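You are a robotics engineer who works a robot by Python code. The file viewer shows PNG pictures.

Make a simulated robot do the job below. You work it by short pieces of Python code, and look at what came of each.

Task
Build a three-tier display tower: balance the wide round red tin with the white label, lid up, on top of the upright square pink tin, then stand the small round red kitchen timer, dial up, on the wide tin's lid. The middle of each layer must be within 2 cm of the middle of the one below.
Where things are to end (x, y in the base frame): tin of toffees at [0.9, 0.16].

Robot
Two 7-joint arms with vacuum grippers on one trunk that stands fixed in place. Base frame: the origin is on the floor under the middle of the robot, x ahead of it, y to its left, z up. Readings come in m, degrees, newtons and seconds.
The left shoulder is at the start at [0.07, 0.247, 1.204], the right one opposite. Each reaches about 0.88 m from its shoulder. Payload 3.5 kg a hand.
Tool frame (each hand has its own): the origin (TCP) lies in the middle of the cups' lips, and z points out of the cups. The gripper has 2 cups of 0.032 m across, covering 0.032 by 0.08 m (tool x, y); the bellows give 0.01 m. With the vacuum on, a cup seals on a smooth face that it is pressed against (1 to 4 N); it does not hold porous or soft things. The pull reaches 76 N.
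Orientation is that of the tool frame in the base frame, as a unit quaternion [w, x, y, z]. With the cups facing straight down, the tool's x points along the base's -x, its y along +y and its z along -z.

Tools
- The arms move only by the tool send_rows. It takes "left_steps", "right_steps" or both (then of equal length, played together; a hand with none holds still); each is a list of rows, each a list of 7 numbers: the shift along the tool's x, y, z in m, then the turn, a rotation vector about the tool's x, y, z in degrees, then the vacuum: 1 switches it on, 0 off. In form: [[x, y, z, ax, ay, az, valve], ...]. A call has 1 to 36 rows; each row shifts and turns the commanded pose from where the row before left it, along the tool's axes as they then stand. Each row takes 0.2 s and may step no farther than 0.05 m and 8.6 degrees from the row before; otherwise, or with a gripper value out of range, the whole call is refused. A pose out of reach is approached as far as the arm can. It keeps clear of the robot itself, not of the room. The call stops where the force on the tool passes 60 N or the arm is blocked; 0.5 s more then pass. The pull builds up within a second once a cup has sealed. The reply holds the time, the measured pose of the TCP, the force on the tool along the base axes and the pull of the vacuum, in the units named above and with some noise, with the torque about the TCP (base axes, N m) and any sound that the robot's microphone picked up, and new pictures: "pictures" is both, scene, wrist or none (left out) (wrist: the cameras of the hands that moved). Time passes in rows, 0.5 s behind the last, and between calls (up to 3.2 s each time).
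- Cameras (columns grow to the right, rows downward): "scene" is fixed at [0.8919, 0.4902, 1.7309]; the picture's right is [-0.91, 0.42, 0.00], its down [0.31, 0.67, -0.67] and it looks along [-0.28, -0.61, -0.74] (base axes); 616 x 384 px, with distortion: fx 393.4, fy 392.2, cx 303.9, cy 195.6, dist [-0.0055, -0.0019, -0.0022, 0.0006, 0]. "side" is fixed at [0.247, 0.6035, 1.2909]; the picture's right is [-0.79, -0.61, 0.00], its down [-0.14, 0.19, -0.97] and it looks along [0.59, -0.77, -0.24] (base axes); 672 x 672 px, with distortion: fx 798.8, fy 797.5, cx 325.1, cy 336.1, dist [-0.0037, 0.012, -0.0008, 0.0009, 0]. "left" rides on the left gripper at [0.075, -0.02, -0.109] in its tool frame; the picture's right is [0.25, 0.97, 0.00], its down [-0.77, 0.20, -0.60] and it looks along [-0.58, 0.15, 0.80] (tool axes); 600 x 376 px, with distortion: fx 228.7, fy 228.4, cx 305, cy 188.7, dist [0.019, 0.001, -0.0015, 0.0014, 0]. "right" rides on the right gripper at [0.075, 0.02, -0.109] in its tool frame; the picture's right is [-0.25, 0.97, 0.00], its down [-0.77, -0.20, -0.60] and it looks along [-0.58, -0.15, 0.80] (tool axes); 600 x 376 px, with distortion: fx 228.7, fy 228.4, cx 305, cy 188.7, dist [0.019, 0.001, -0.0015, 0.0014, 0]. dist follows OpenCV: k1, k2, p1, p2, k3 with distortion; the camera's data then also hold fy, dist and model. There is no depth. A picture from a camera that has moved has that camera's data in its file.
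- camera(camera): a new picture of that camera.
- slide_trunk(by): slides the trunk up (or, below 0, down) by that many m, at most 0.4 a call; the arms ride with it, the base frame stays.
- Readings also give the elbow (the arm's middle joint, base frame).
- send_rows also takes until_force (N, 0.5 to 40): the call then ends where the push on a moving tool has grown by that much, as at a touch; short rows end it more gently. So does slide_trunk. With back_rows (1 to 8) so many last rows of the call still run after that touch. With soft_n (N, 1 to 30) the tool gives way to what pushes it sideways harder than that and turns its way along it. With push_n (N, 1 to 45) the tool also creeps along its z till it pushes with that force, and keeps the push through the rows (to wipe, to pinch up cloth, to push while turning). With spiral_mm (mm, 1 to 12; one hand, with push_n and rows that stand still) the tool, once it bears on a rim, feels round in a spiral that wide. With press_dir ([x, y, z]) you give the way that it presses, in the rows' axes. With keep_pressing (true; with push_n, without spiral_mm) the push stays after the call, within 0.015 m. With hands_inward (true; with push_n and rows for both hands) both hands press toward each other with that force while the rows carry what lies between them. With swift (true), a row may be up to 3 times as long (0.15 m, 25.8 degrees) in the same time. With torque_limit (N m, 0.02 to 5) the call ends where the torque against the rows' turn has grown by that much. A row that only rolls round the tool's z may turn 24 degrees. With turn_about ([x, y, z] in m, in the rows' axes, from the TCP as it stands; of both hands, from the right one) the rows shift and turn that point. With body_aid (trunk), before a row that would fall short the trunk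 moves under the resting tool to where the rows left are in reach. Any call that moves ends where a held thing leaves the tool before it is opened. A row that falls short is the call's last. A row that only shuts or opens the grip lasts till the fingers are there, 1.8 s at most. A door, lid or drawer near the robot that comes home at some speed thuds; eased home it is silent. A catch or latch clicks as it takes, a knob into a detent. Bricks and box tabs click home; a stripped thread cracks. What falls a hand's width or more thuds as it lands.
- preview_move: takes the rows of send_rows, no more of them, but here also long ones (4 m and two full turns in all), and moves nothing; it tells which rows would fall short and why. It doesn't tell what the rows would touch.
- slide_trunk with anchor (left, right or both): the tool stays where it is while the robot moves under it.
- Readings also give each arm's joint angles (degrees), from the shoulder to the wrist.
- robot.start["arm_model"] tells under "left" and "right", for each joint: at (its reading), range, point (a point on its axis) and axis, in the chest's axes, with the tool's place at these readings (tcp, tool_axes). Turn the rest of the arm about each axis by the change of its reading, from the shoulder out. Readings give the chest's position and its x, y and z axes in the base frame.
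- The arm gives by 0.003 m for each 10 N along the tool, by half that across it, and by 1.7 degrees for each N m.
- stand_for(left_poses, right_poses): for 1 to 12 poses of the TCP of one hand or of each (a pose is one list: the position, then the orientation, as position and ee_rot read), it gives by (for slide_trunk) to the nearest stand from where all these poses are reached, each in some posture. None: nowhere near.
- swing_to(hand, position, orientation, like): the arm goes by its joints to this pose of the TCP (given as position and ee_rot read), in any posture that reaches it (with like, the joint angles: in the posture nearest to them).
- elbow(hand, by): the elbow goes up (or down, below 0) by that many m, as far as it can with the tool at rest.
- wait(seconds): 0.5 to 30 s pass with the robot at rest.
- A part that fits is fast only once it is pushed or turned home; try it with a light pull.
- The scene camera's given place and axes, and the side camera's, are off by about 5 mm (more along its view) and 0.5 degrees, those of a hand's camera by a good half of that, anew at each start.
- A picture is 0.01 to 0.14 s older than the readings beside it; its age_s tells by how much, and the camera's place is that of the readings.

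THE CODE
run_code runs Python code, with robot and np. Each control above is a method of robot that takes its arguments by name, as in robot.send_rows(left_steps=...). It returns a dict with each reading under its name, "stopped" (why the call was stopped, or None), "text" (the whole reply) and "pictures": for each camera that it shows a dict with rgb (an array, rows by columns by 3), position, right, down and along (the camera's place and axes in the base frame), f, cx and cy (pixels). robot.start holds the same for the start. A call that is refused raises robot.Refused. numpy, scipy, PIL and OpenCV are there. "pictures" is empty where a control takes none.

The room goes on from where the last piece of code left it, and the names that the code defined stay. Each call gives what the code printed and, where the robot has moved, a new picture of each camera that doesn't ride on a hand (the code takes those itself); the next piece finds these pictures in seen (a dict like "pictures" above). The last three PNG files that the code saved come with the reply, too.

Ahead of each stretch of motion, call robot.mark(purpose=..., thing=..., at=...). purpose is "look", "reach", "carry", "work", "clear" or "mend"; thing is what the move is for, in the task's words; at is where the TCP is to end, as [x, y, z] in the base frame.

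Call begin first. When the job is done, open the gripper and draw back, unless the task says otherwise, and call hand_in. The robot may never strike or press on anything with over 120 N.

Request:
begin()

```text
The code runs in /workdir/runs/start0.
time: 0.0
left_position: [0.5894, 0.2383, 1.2923]
left_ee_rot: [-0.001, -0.001, 1.0, 0.001]
left_force: [-0.2, 0.5, 0.0]
left_moment: [0.01, 0.0, 0.0]
left_pull: 0.1
left_joint angles: [154.0, -0.4, 0.6, 74.2, -0.8, -79.8, 1.4]
left_elbow: [0.2527, 0.2436, 1.5117]
right_position: [0.5583, -0.2704, 1.3087]
right_ee_rot: [0.0, 0.0, 1.0, 0.0]
right_force: [0.1, 0.1, 1.2]
right_moment: [0.03, -0.01, -0.01]
right_pull: 0.2
right_joint angles: [157.2, -1.2, -13.4, 76.8, -35.7, -79.2, 23.3]
right_elbow: [0.2366, -0.2433, 1.5195]
trunk travel left (down, up): [-0.7, 0.14]
chest position: [-0.0001, -0.0002, 1.2033]
chest axes: [[1.0, -0.0002, -0.0002], [0.0002, 1.0, 0.0], [0.0002, 0.0, 1.0]]
at 0 s; pictures: scene, side
```

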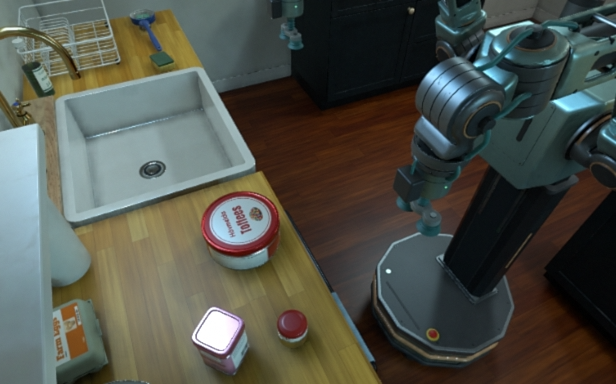

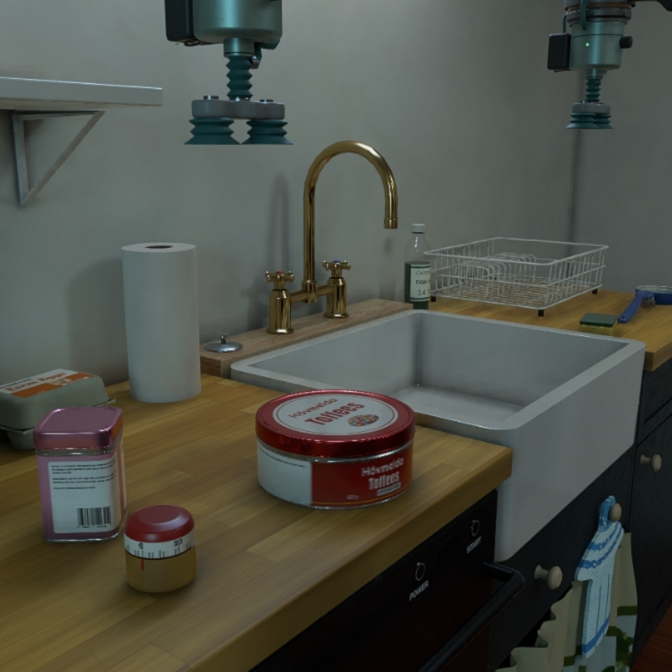

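```python
import cv2
from PIL import Image
print(robot.start.keys())
print(robot.start['text'])
P={}
for c in ['scene','side','left','right']:
    r=robot.camera(camera=c)
    P[c]=r['pictures'][c]
    print(c,{k:v for k,v in P[c].items() if k!='rgb'})
    Image.fromarray(P[c]['rgb']).save(f'{c}0.png')
print(robot.start['arm_model'])
```

```text
dict_keys(['stopped', 'text', 'time', 'left_position', 'left_ee_rot', 'left_force', 'left_moment', 'left_pull', 'left_joint angles', 'left_elbow', 'right_position', 'right_ee_rot', 'right_force', 'right_moment', 'right_pull', 'right_joint angles', 'right_elbow', 'trunk travel left (down, up)', 'chest position', 'chest axes', 'pictures', 'arm_model'])
time: 0.0
left_position: [0.5894, 0.2383, 1.2923]
left_ee_rot: [-0.001, -0.001, 1.0, 0.001]
left_force: [-0.2, 0.5, 0.0]
left_moment: [0.01, 0.0, 0.0]
left_pull: 0.1
left_joint angles: [154.0, -0.4, 0.6, 74.2, -0.8, -79.8, 1.4]
left_elbow: [0.2527, 0.2436, 1.5117]
right_position: [0.5583, -0.2704, 1.3087]
right_ee_rot: [0.0, 0.0, 1.0, 0.0]
right_force: [0.1, 0.1, 1.2]
right_moment: [0.03, -0.01, -0.01]
right_pull: 0.2
right_joint angles: [157.2, -1.2, -13.4, 76.8, -35.7, -79.2, 23.3]
right_elbow: [0.2366, -0.2433, 1.5195]
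trunk travel left (down, up): [-0.7, 0.14]
chest position: [-0.0001, -0.0002, 1.2033]
chest axes: [[1.0, -0.0002, -0.0002], [0.0002, 1.0, 0.0], [0.0002, 0.0, 1.0]]
scene {'position': array([0.8919, 0.4902, 1.7309]), 'right': array([-0.9069,  0.4212,  0.    ]), 'down': array([ 0.3124,  0.6727, -0.6708]), 'along': array([-0.2826, -0.6083, -0.7417]), 'f': 393.4, 'cx': 303.9, 'cy': 195.6, 'fy': 392.2, 'dist': array([-0.0055, -0.0019, -0.0022,  0.0006,  0.    ]), 'model': 'radial', 'age_s': 0.096}
side {'position': array([0.247 , 0.6035, 1.2909]), 'right': array([-0.7925, -0.6099,  0.    ]), 'down': array([-0.1442,  0.1874, -0.9716]), 'along': array([ 0.5926, -0.77  , -0.2365]), 'f': 798.8, 'cx': 325.1, 'cy': 336.1, 'fy': 797.5, 'dist': array([-0.0037,  0.012 , -0.0008,  0.0009,  0.    ]), 'model': 'radial', 'age_s': 0.099}
left {'position': array([0.5146, 0.2188, 1.4018]), 'right': array([-2.526e-01,  9.676e-01,  6.000e-04]), 'down': array([0.7704, 0.2008, 0.6051]), 'along': array([ 0.5854,  0.1533, -0.7961]), 'f': 228.7, 'cx': 305.0, 'cy': 188.7, 'fy': 228.4, 'dist': array([ 0.019 ,  0.001 , -0.0015,  0.0014,  0.    ]), 'model': 'radial', 'age_s': 0.037}
right {'position': array([ 0.4835, -0.2506,  1.4196]), 'right': array([2.544e-01, 9.671e-01, 8.000e-04]), 'down': array([ 0.7702, -0.203 ,  0.6047]), 'along': array([ 0.5849, -0.1533, -0.7964]), 'f': 228.7, 'cx': 305.0, 'cy': 188.7, 'fy': 228.4, 'dist': array([ 0.019 ,  0.001 , -0.0015,  0.0014,  0.    ]), 'model': 'radial', 'age_s': 0.045}
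{'left': {'at': [153.97, -0.43, 0.56, 74.21, -0.76, -79.76, 1.43], 'range': [[-66.0, 170.0], [-23.0, 147.0], [-147.0, 147.0], [2.0, 144.0], [-84.0, 84.0], [-115.0, 115.0], [-172.0, 172.0]], 'point': [[0.0698, 0.1742, 0.0001], [0.0698, 0.2467, 0.0001], [0.1168, 0.2459, 0.0964], [0.2544, 0.2438, 0.3075], [0.5119, 0.2407, 0.2926], [0.5884, 0.2388, 0.2788], [0.5884, 0.2388, 0.2238]], 'axis': [[0.0, -1.0, 0.0], [-0.8987, 0.0, 0.4387], [-0.4387, 0.0074, -0.8986], [0.0121, 0.9999, 0.0024], [0.1775, -0.0045, 0.9841], [-0.0252, -0.9997, 0.0], [-0.0002, 0.0, 1.0]], 'slides': [False, False, False, False, False, False, False], 'tcp': [0.5884, 0.2388, 0.0888], 'tool_axes': [[-1.0, 0.0002, -0.0002], [0.0002, 1.0, 0.0], [0.0002, 0.0, -1.0]]}, 'right': {'at': [157.2, -1.22, -13.42, 76.77, -35.73, -79.23, 23.32], 'range': [[-66.0, 170.0], [-23.0, 147.0], [-147.0, 147.0], [2.0, 144.0], [-84.0, 84.0], [-115.0, 115.0], [-172.0, 172.0]], 'point': [[0.0698, -0.1742, 0.0001], [0.0698, -0.2467, 0.0001], [0.1113, -0.2444, 0.0989], [0.2361, -0.2463, 0.3178], [0.4881, -0.3006, 0.3096], [0.5582, -0.2704, 0.2951], [0.5582, -0.2704, 0.2401]], 'axis': [[0.0, -1.0, 0.0], [0.922, 0.0, -0.3873], [0.3872, 0.0212, 0.9217], [0.2059, 0.9725, -0.1089], [-0.1713, -0.0738, -0.9825], [0.3955, -0.9185, 0.0], [0.0004, 0.0002, -1.0]], 'slides': [False, False, False, False, False, False, False], 'tcp': [0.5583, -0.2704, 0.1051], 'tool_axes': [[-1.0, 0.0004, -0.0004], [0.0004, 1.0, 0.0002], [0.0004, 0.0002, -1.0]]}}
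at 0 s; pictures: side0.png, left0.png, right0.png
```

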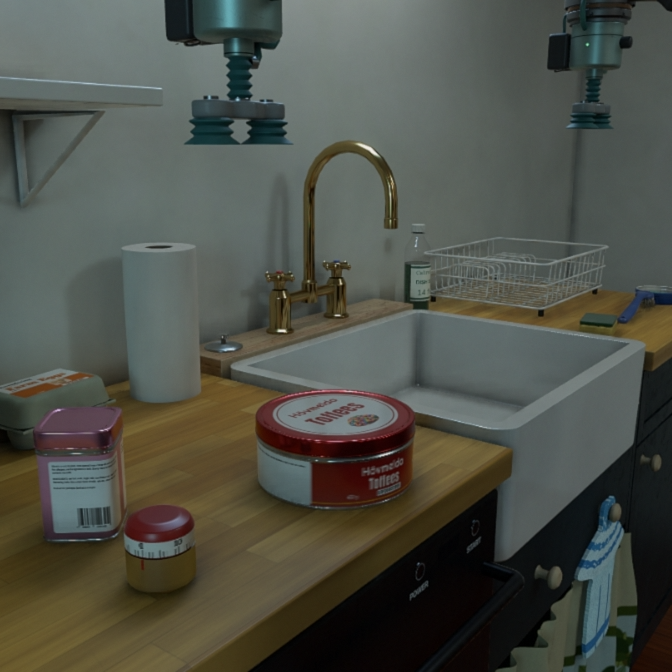

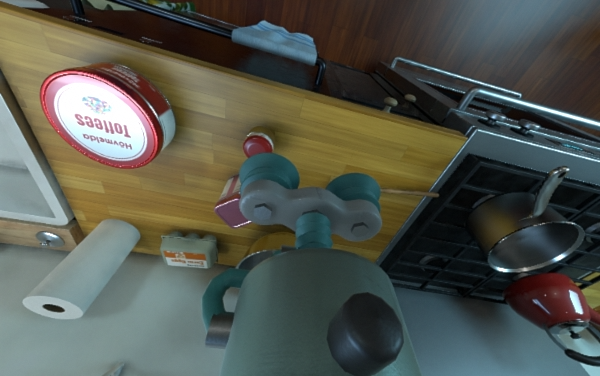

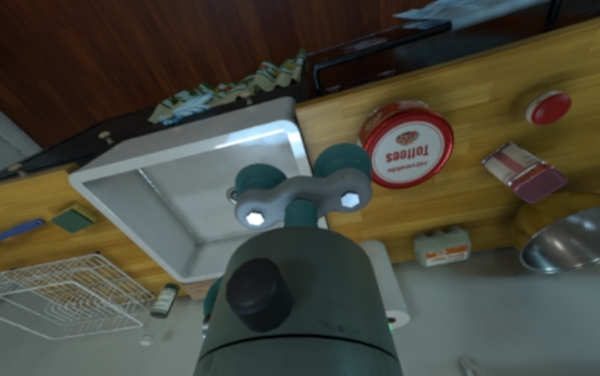

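```python
def crop(pic,x0,y0,x1,y1,s,name,grid=10):
    im=pic['rgb'][y0:y1,x0:x1]
    im=cv2.resize(im,None,fx=s,fy=s,interpolation=cv2.INTER_CUBIC).copy()
    if grid:
        for x in range((x0//grid+1)*grid,x1,grid):
            X=int((x-x0+0.5)*s)
            cv2.line(im,(X,0),(X,6),(255,255,0),1); 
            if x%(2*grid)==0: cv2.putText(im,str(x),(X-12,18),0,0.4,(255,255,0),1)
        for y in range((y0//grid+1)*grid,y1,grid):
            Y=int((y-y0+0.5)*s)
            cv2.line(im,(0,Y),(6,Y),(255,255,0),1)
            if y%(2*grid)==0: cv2.putText(im,str(y),(8,Y+4),0,0.4,(255,255,0),1)
    Image.fromarray(im).save(name)
    return im
crop(P['scene'],170,175,330,384,5,'a.png')
crop(P['side'],20,385,220,605,5,'b.png')
crop(P['side'],240,375,430,525,5,'c.png');
```

```text
at 0 s; pictures: a.png, b.png, c.png
```

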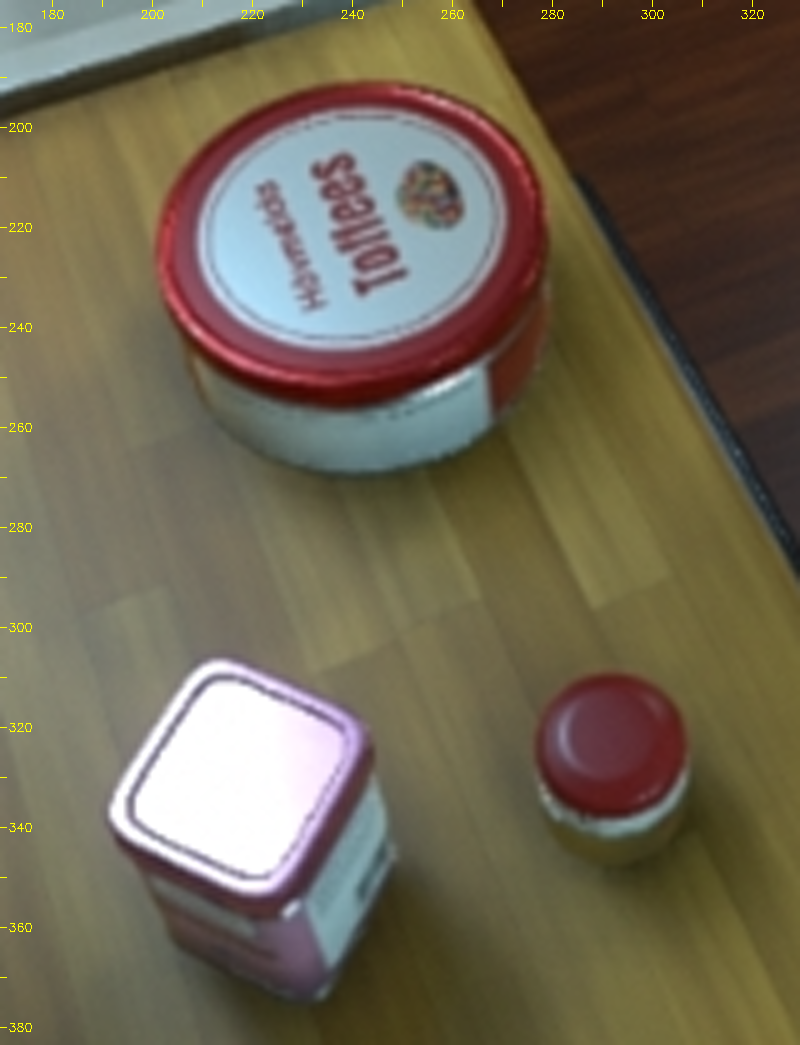

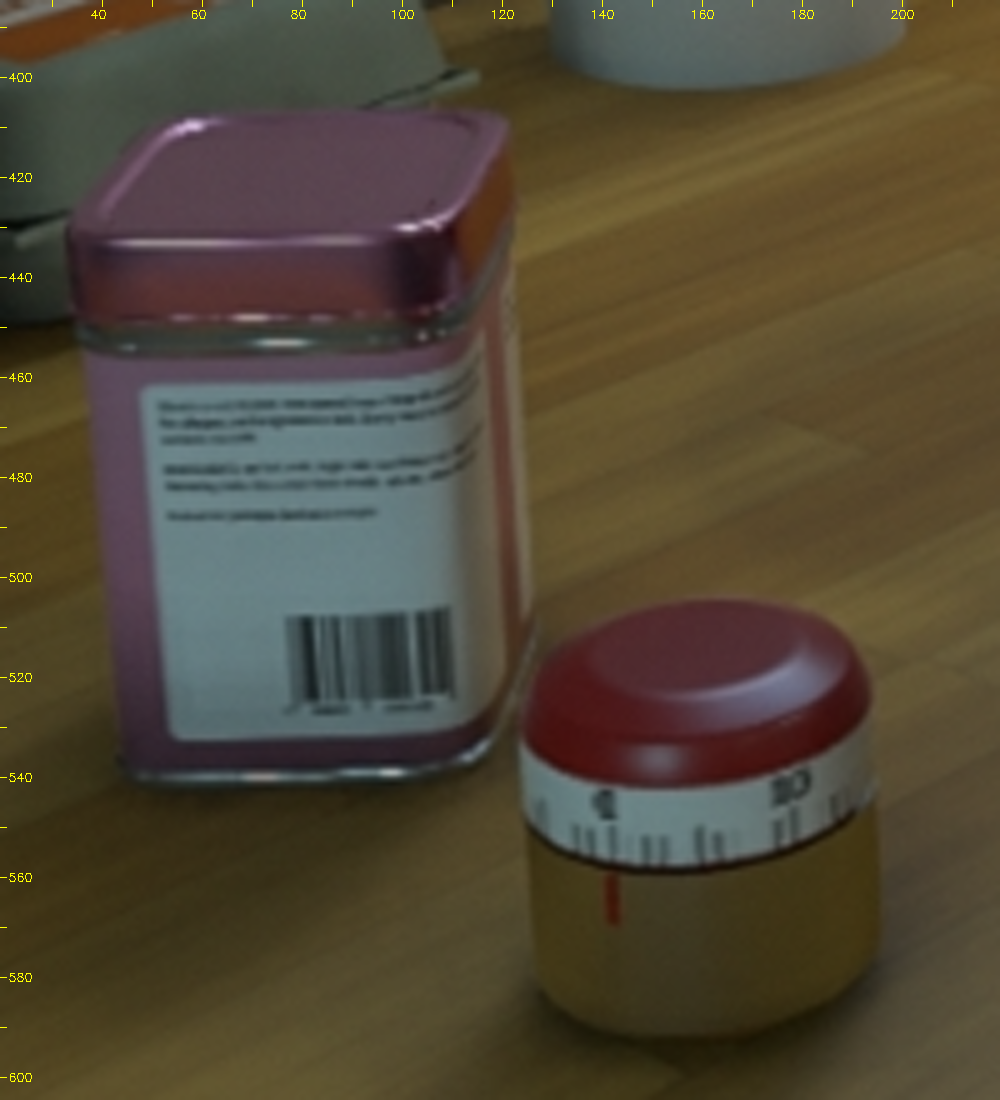

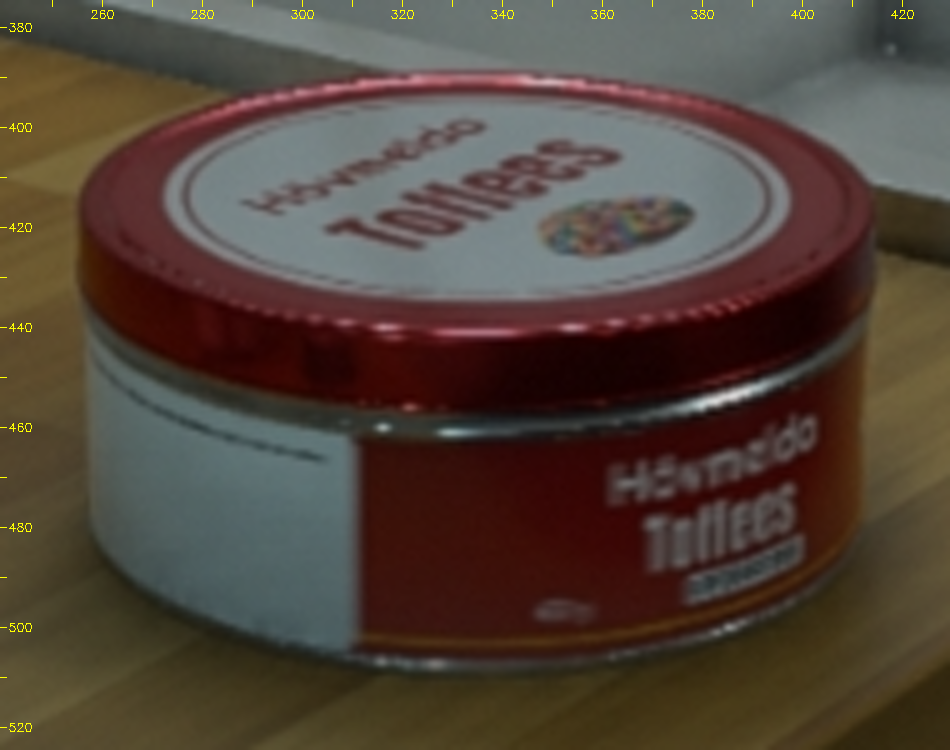

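```python
def Kd(p):
    return np.array([[p['f'],0,p['cx']],[0,p.get('fy',p['f']),p['cy']],[0,0,1.]]),np.array(p['dist'],float)
def Rc(p): 
    R=np.array([p['right'],p['down'],p['along']],float)
    U,S,V=np.linalg.svd(R); return U@V
def ray(p,uv):
    K,d=Kd(p)
    n=cv2.undistortPoints(np.array([[uv]],float),K,d)[0,0]
    v=Rc(p).T@np.array([n[0],n[1],1]); return np.array(p['position'],float),v/np.linalg.norm(v)
def proj(p,X):
    K,d=Kd(p); X=np.atleast_2d(np.array(X,float))
    Y=(X-p['position'])@Rc(p).T
    return cv2.projectPoints(Y,np.zeros(3),np.zeros(3),K,d)[0][:,0]
def tri(obs):
    A=np.zeros((3,3));b=np.zeros(3)
    for p,uv in obs:
        o,v=ray(p,uv);M=np.eye(3)-np.outer(v,v);A+=M;b+=M@o
    X=np.linalg.solve(A,b)
    return X,[np.round(proj(p,X)[0]-uv,1) for p,uv in obs]
def onz(p,uv,z):
    o,v=ray(p,uv);return o+v*(z-o[2])/v[2]
print('toffee',tri([(P['scene'],(239.8,220)),(P['side'],(335,413.5)),(P['left'],(100,119)),(P['right'],(407,152))]))
print('pink',tri([(P['scene'],(217.3,329.6)),(P['side'],(79,420)),(P['right'],(541,185))]))
print('timer',tri([(P['scene'],(291.5,321.5)),(P['side'],(159,515)),(P['left'],(258,146)),(P['right'],(552,108))]))
crop(P['left'],30,50,190,180,6,'a.png')
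crop(P['left'],200,120,300,240,8,'b.png')
crop(P['right'],345,80,585,215,5,'c.png');
```

```text
toffee (array([ 0.77213068, -0.10633186,  0.98283068]), [array([5.2, 1.6]), array([4.5, 0.2]), array([2.3, 5.2]), array([-3.1,  3.6])])
pink (array([0.90316401, 0.15391236, 1.02145746]), [array([4.7, 2. ]), array([ 0.6, -1.3]), array([-3.2,  3.5])])
timer (array([0.76027836, 0.17382659, 0.96273855]), [array([5.6, 1.9]), array([4.1, 4.7]), array([-2.8,  2.5]), array([-1.4,  4.2])])
at 0 s; pictures: a.png, b.png, c.png
```

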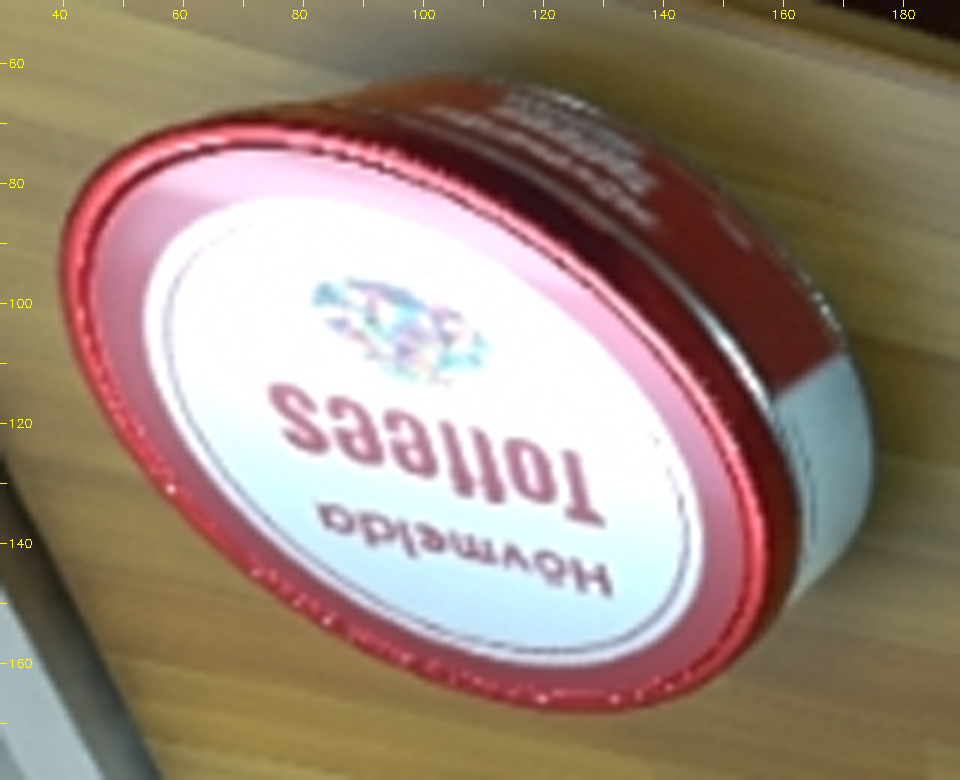

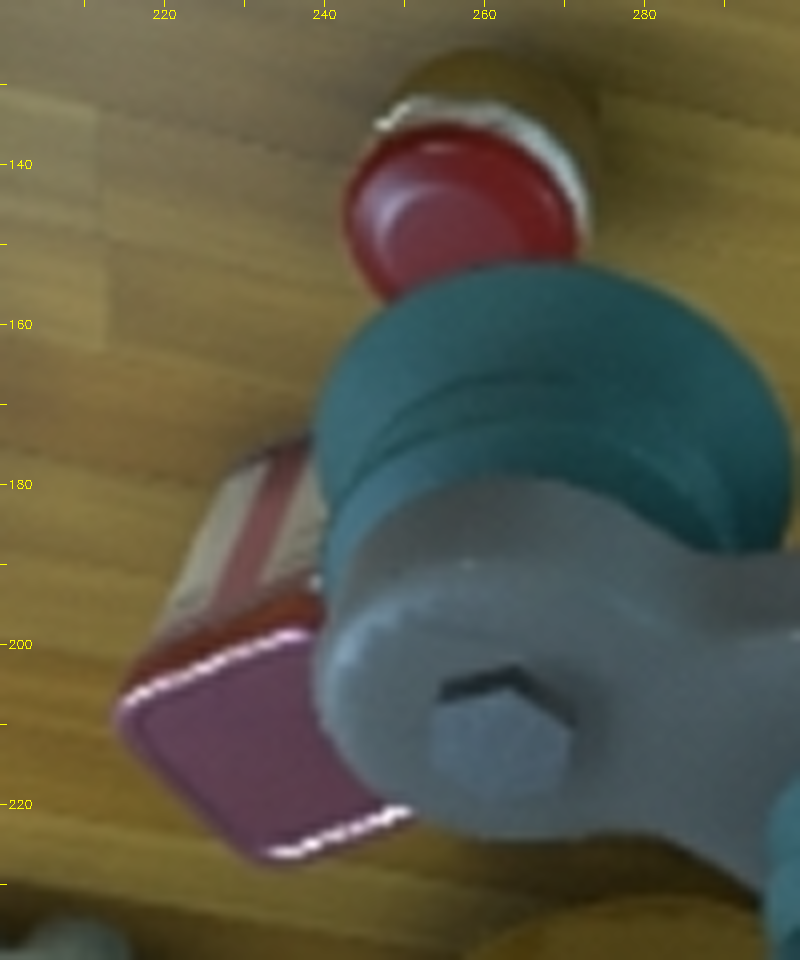

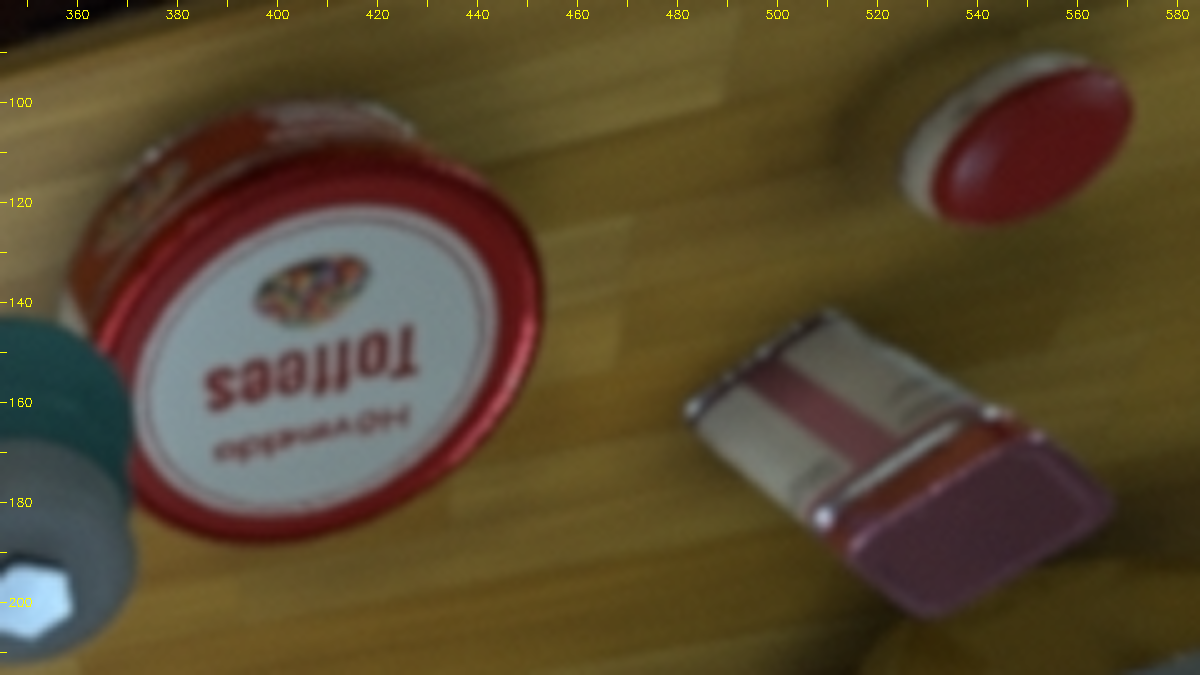

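```python
from scipy.spatial.transform import Rotation as Rot
def Rq(q): return Rot.from_quat([q[1],q[2],q[3],q[0]]).as_matrix()
S=robot.start
def cups(pos,q,z=0,r=0.016,n=48):
    R=Rq(q);t=np.linspace(0,2*np.pi,n)
    return [np.array(pos)+np.c_[r*np.cos(t),s*0.024+r*np.sin(t),0*t+z]@R.T for s in(-1,1)]
def overlay(pic,x0,y0,x1,y1,s,name,curves,p=None):
    im=crop(pic,x0,y0,x1,y1,s,name)
    for c in curves:
        uv=proj(p or pic,c)
        pts=((uv-[x0,y0]+0.5)*s)
        for q in pts: 
            if np.all(np.abs(q)<1e4): cv2.circle(im,(int(q[0]),int(q[1])),1,(0,255,0),-1)
    Image.fromarray(im).save(name); return im
cl=cups(S['left_position'],S['left_ee_rot']);cr=cups(S['right_position'],S['right_ee_rot'])
a=overlay(P['side'],175,80,305,160,6,'a.png',cl)
b=overlay(P['side'],530,70,660,150,6,'a.png',cr)
Image.fromarray(np.vstack([a,b])).save('a.png')
a=overlay(P['scene'],390,180,460,250,8,'b.png',cl)
b=overlay(P['scene'],260,0,330,70,8,'b.png',cr)
Image.fromarray(np.hstack([a,b])).save('b.png')
a=overlay(P['left'],225,140,395,250,5,'c.png',cl)
b=overlay(P['right'],215,130,385,240,5,'c.png',cr)
Image.fromarray(np.vstack([a,b])).save('c.png')
```

```text
at 0 s; pictures: a.png, b.png, c.png
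```

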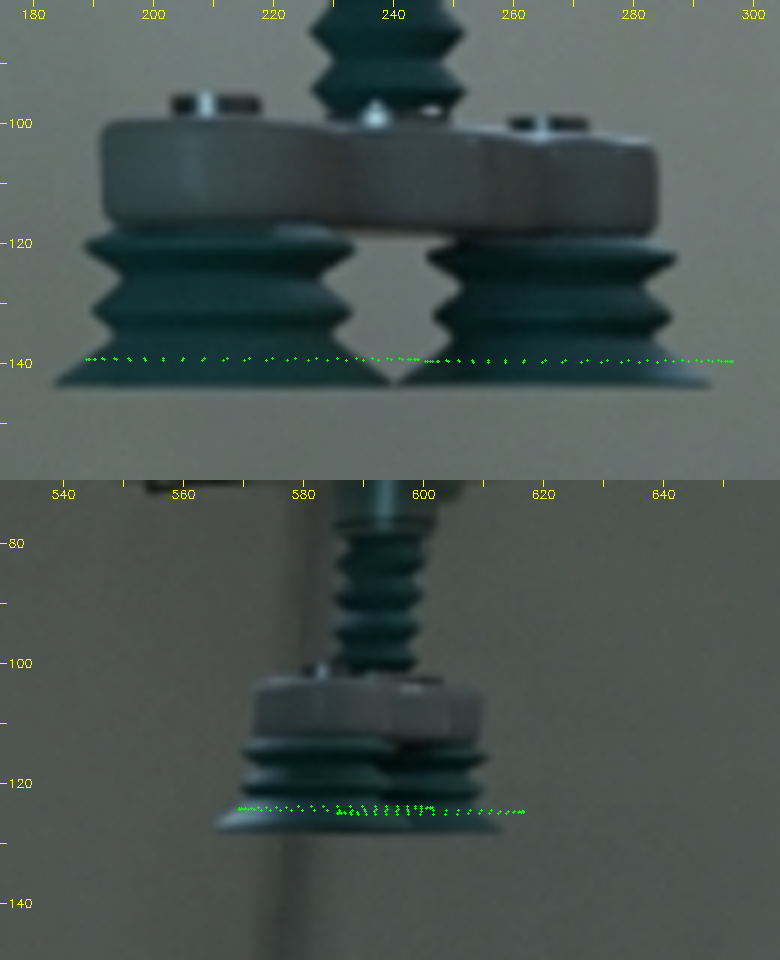

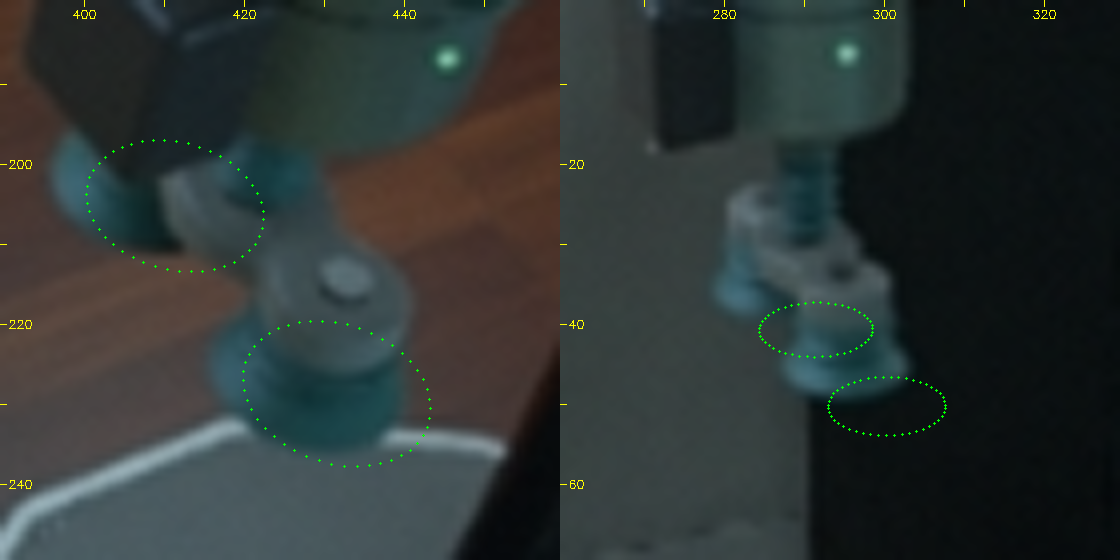

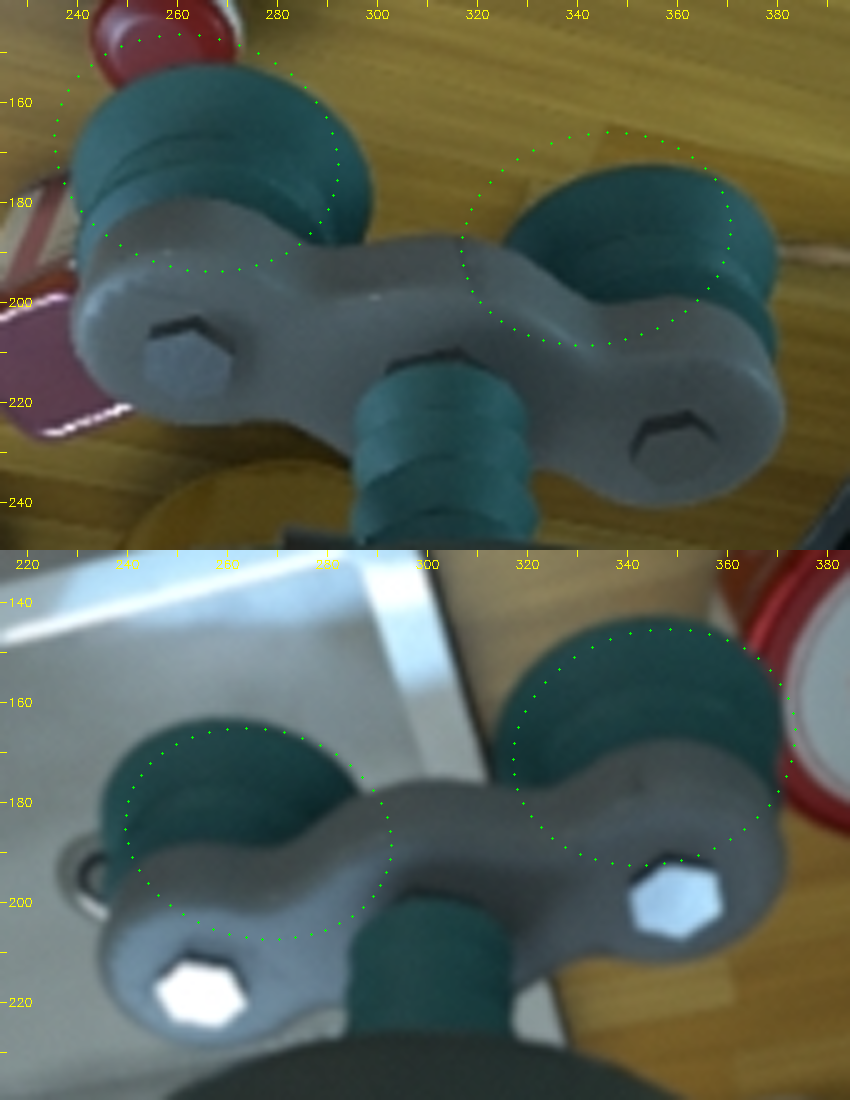

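```python
from scipy.optimize import least_squares
from scipy.ndimage import map_coordinates, gaussian_filter
def edge_snap(pic,pts,nrm,rng=3,w=None,sign=0,sig=0.6):
    im=pic['rgb'].astype(float)
    im=np.stack([gaussian_filter(im[...,k],sig) for k in range(3)],-1)
    ts=np.arange(-rng,rng+.01,0.1);out=[];st=[]
    for q,n in zip(pts,nrm):
        xy=q[None]+ts[:,None]*n[None]
        def samp(xy): return np.stack([map_coordinates(im[...,k],[xy[:,1],xy[:,0]],order=1,mode='nearest') for k in range(3)],-1)
        g=samp(xy+0.6*n)-samp(xy-0.6*n)
        m=np.linalg.norm(g,axis=1) if w is None else (g@np.array(w,float))
        i=np.argmax(m);out.append(xy[i]);st.append(m[i])
    return np.array(out),np.array(st)
def ell_pts(e,n=60):
    (cx,cy),(a,b),an=e;an=np.radians(an);t=np.linspace(0,2*np.pi,n,endpoint=False)
    R=np.array([[np.cos(an),-np.sin(an)],[np.sin(an),np.cos(an)]])
    p=np.c_[a/2*np.cos(t),b/2*np.sin(t)]@R.T+[cx,cy]
    nn=np.c_[np.cos(t)/a,np.sin(t)/b]@R.T
    return p,nn/np.linalg.norm(nn,axis=1)[:,None]
def C(x0,y0,s,pts): return np.array(pts,float)/s+[x0-.5,y0-.5]
def snap_ell(pic,init,w=(0,-1,0),rng=2):
    q=np.array(init,np.float32)
    for r in (rng,1.5):
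        p,n=ell_pts(cv2.fitEllipse(np.array(q,np.float32)))
        q,s=edge_snap(pic,p,n,r,w)
    return q
init={'scene':C(170,175,5,[(365,106),(335,351),(198,240),(508,215),(250,143),(460,305),(235,318)]),
'side':C(240,375,5,[(164,198),(792,200),(480,96),(480,301),(300,282),(680,275),(300,118)]),
'left':C(30,50,6,[(143,320),(300,197),(705,535),(550,664),(300,555),(560,310)]),
'right':C(345,80,5,[(360,204),(499,320),(270,519),(135,410),(210,262),(430,450)])}
lab={k:snap_ell(P[k],v,rng=1.5) for k,v in init.items()}
def showpts(pic,x0,y0,x1,y1,s,pts,name='t.png'):
    im=crop(pic,x0,y0,x1,y1,s,name)
    for q in (np.array(pts)-[x0,y0]+.5)*s: cv2.circle(im,(int(q[0]),int(q[1])),2,(0,255,0),-1)
    Image.fromarray(im).save(name);return im
ims=[showpts(P['scene'],180,170,300,270,4,lab['scene']),showpts(P['side'],265,360,405,460,4,lab['side'])]
ims2=[showpts(P['left'],40,70,160,170,4,lab['left']),showpts(P['right'],340,100,480,200,4,lab['right'])]
Image.fromarray(np.vstack([np.hstack(ims),np.hstack(ims2)])).save('a.png')
crop(P['scene'],0,40,300,300,4,'b.png',20)
crop(P['right'],60,60,460,340,3,'c.png',20);
```

```text
at 0 s; pictures: a.png, b.png, c.png
```

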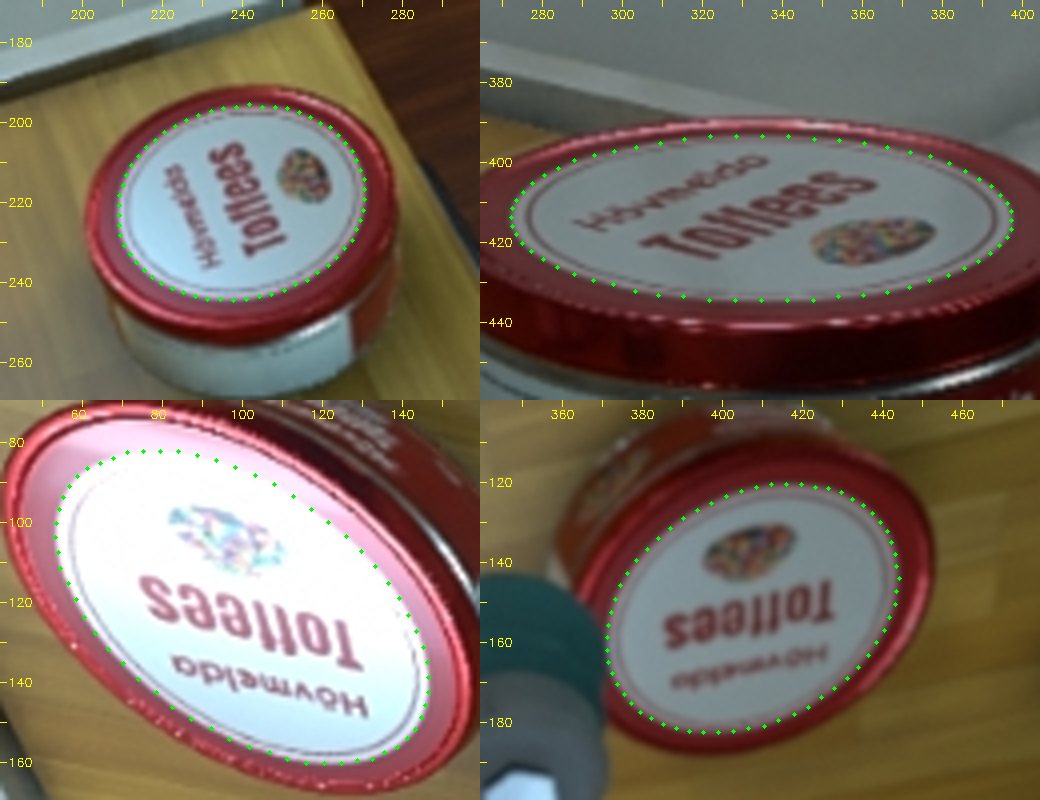

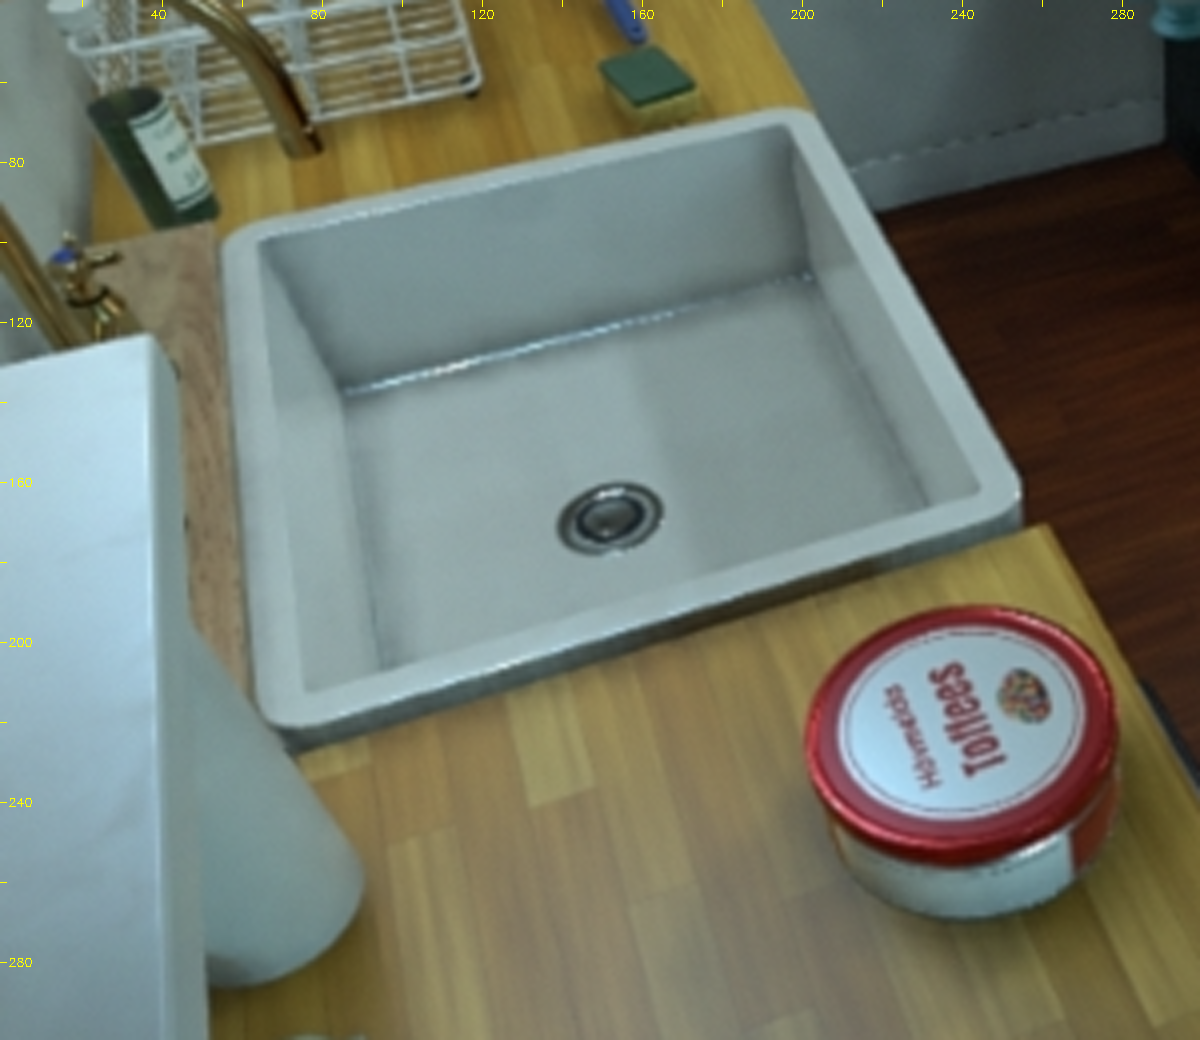

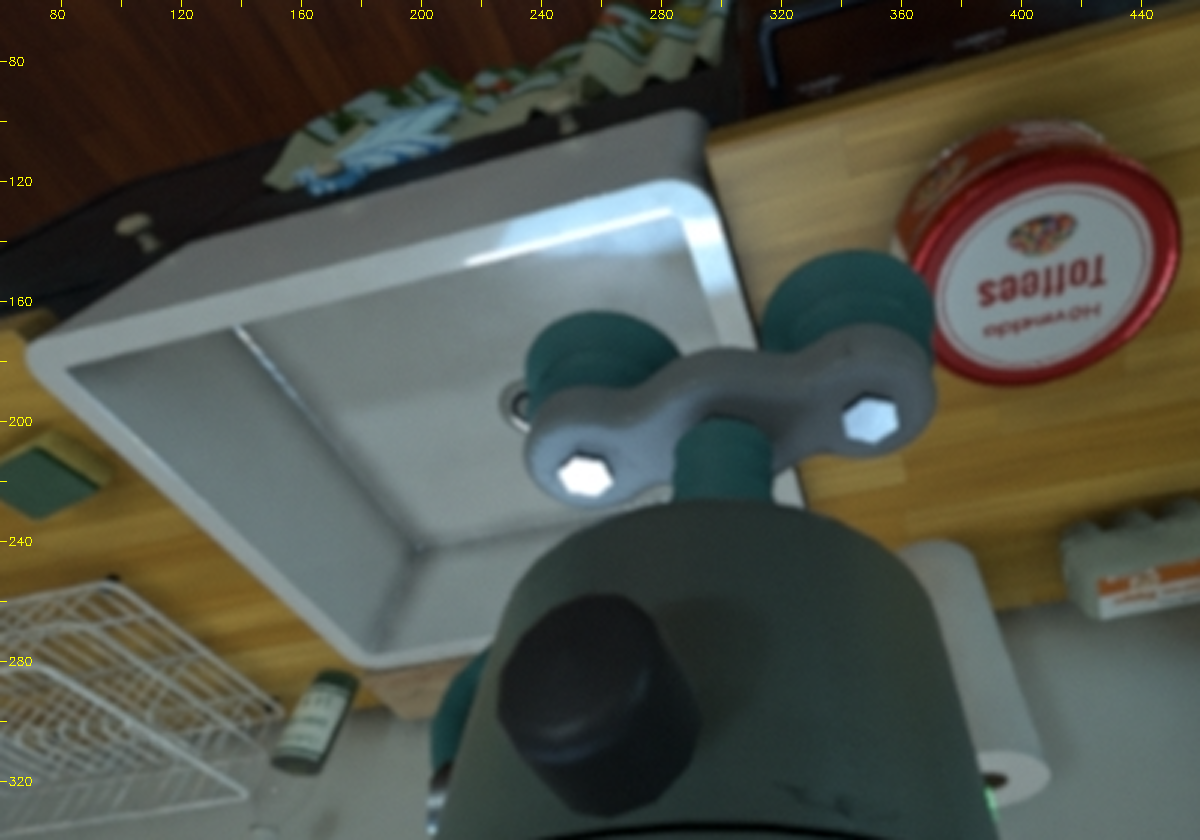

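```python
crop(P['side'],380,280,672,470,4,'a.png',20)
crop(P['side'],0,220,300,460,4,'b.png',20)
crop(P['left'],0,170,240,330,5,'c.png',20);
```

```text
at 0 s; pictures: a.png, b.png, c.png
```

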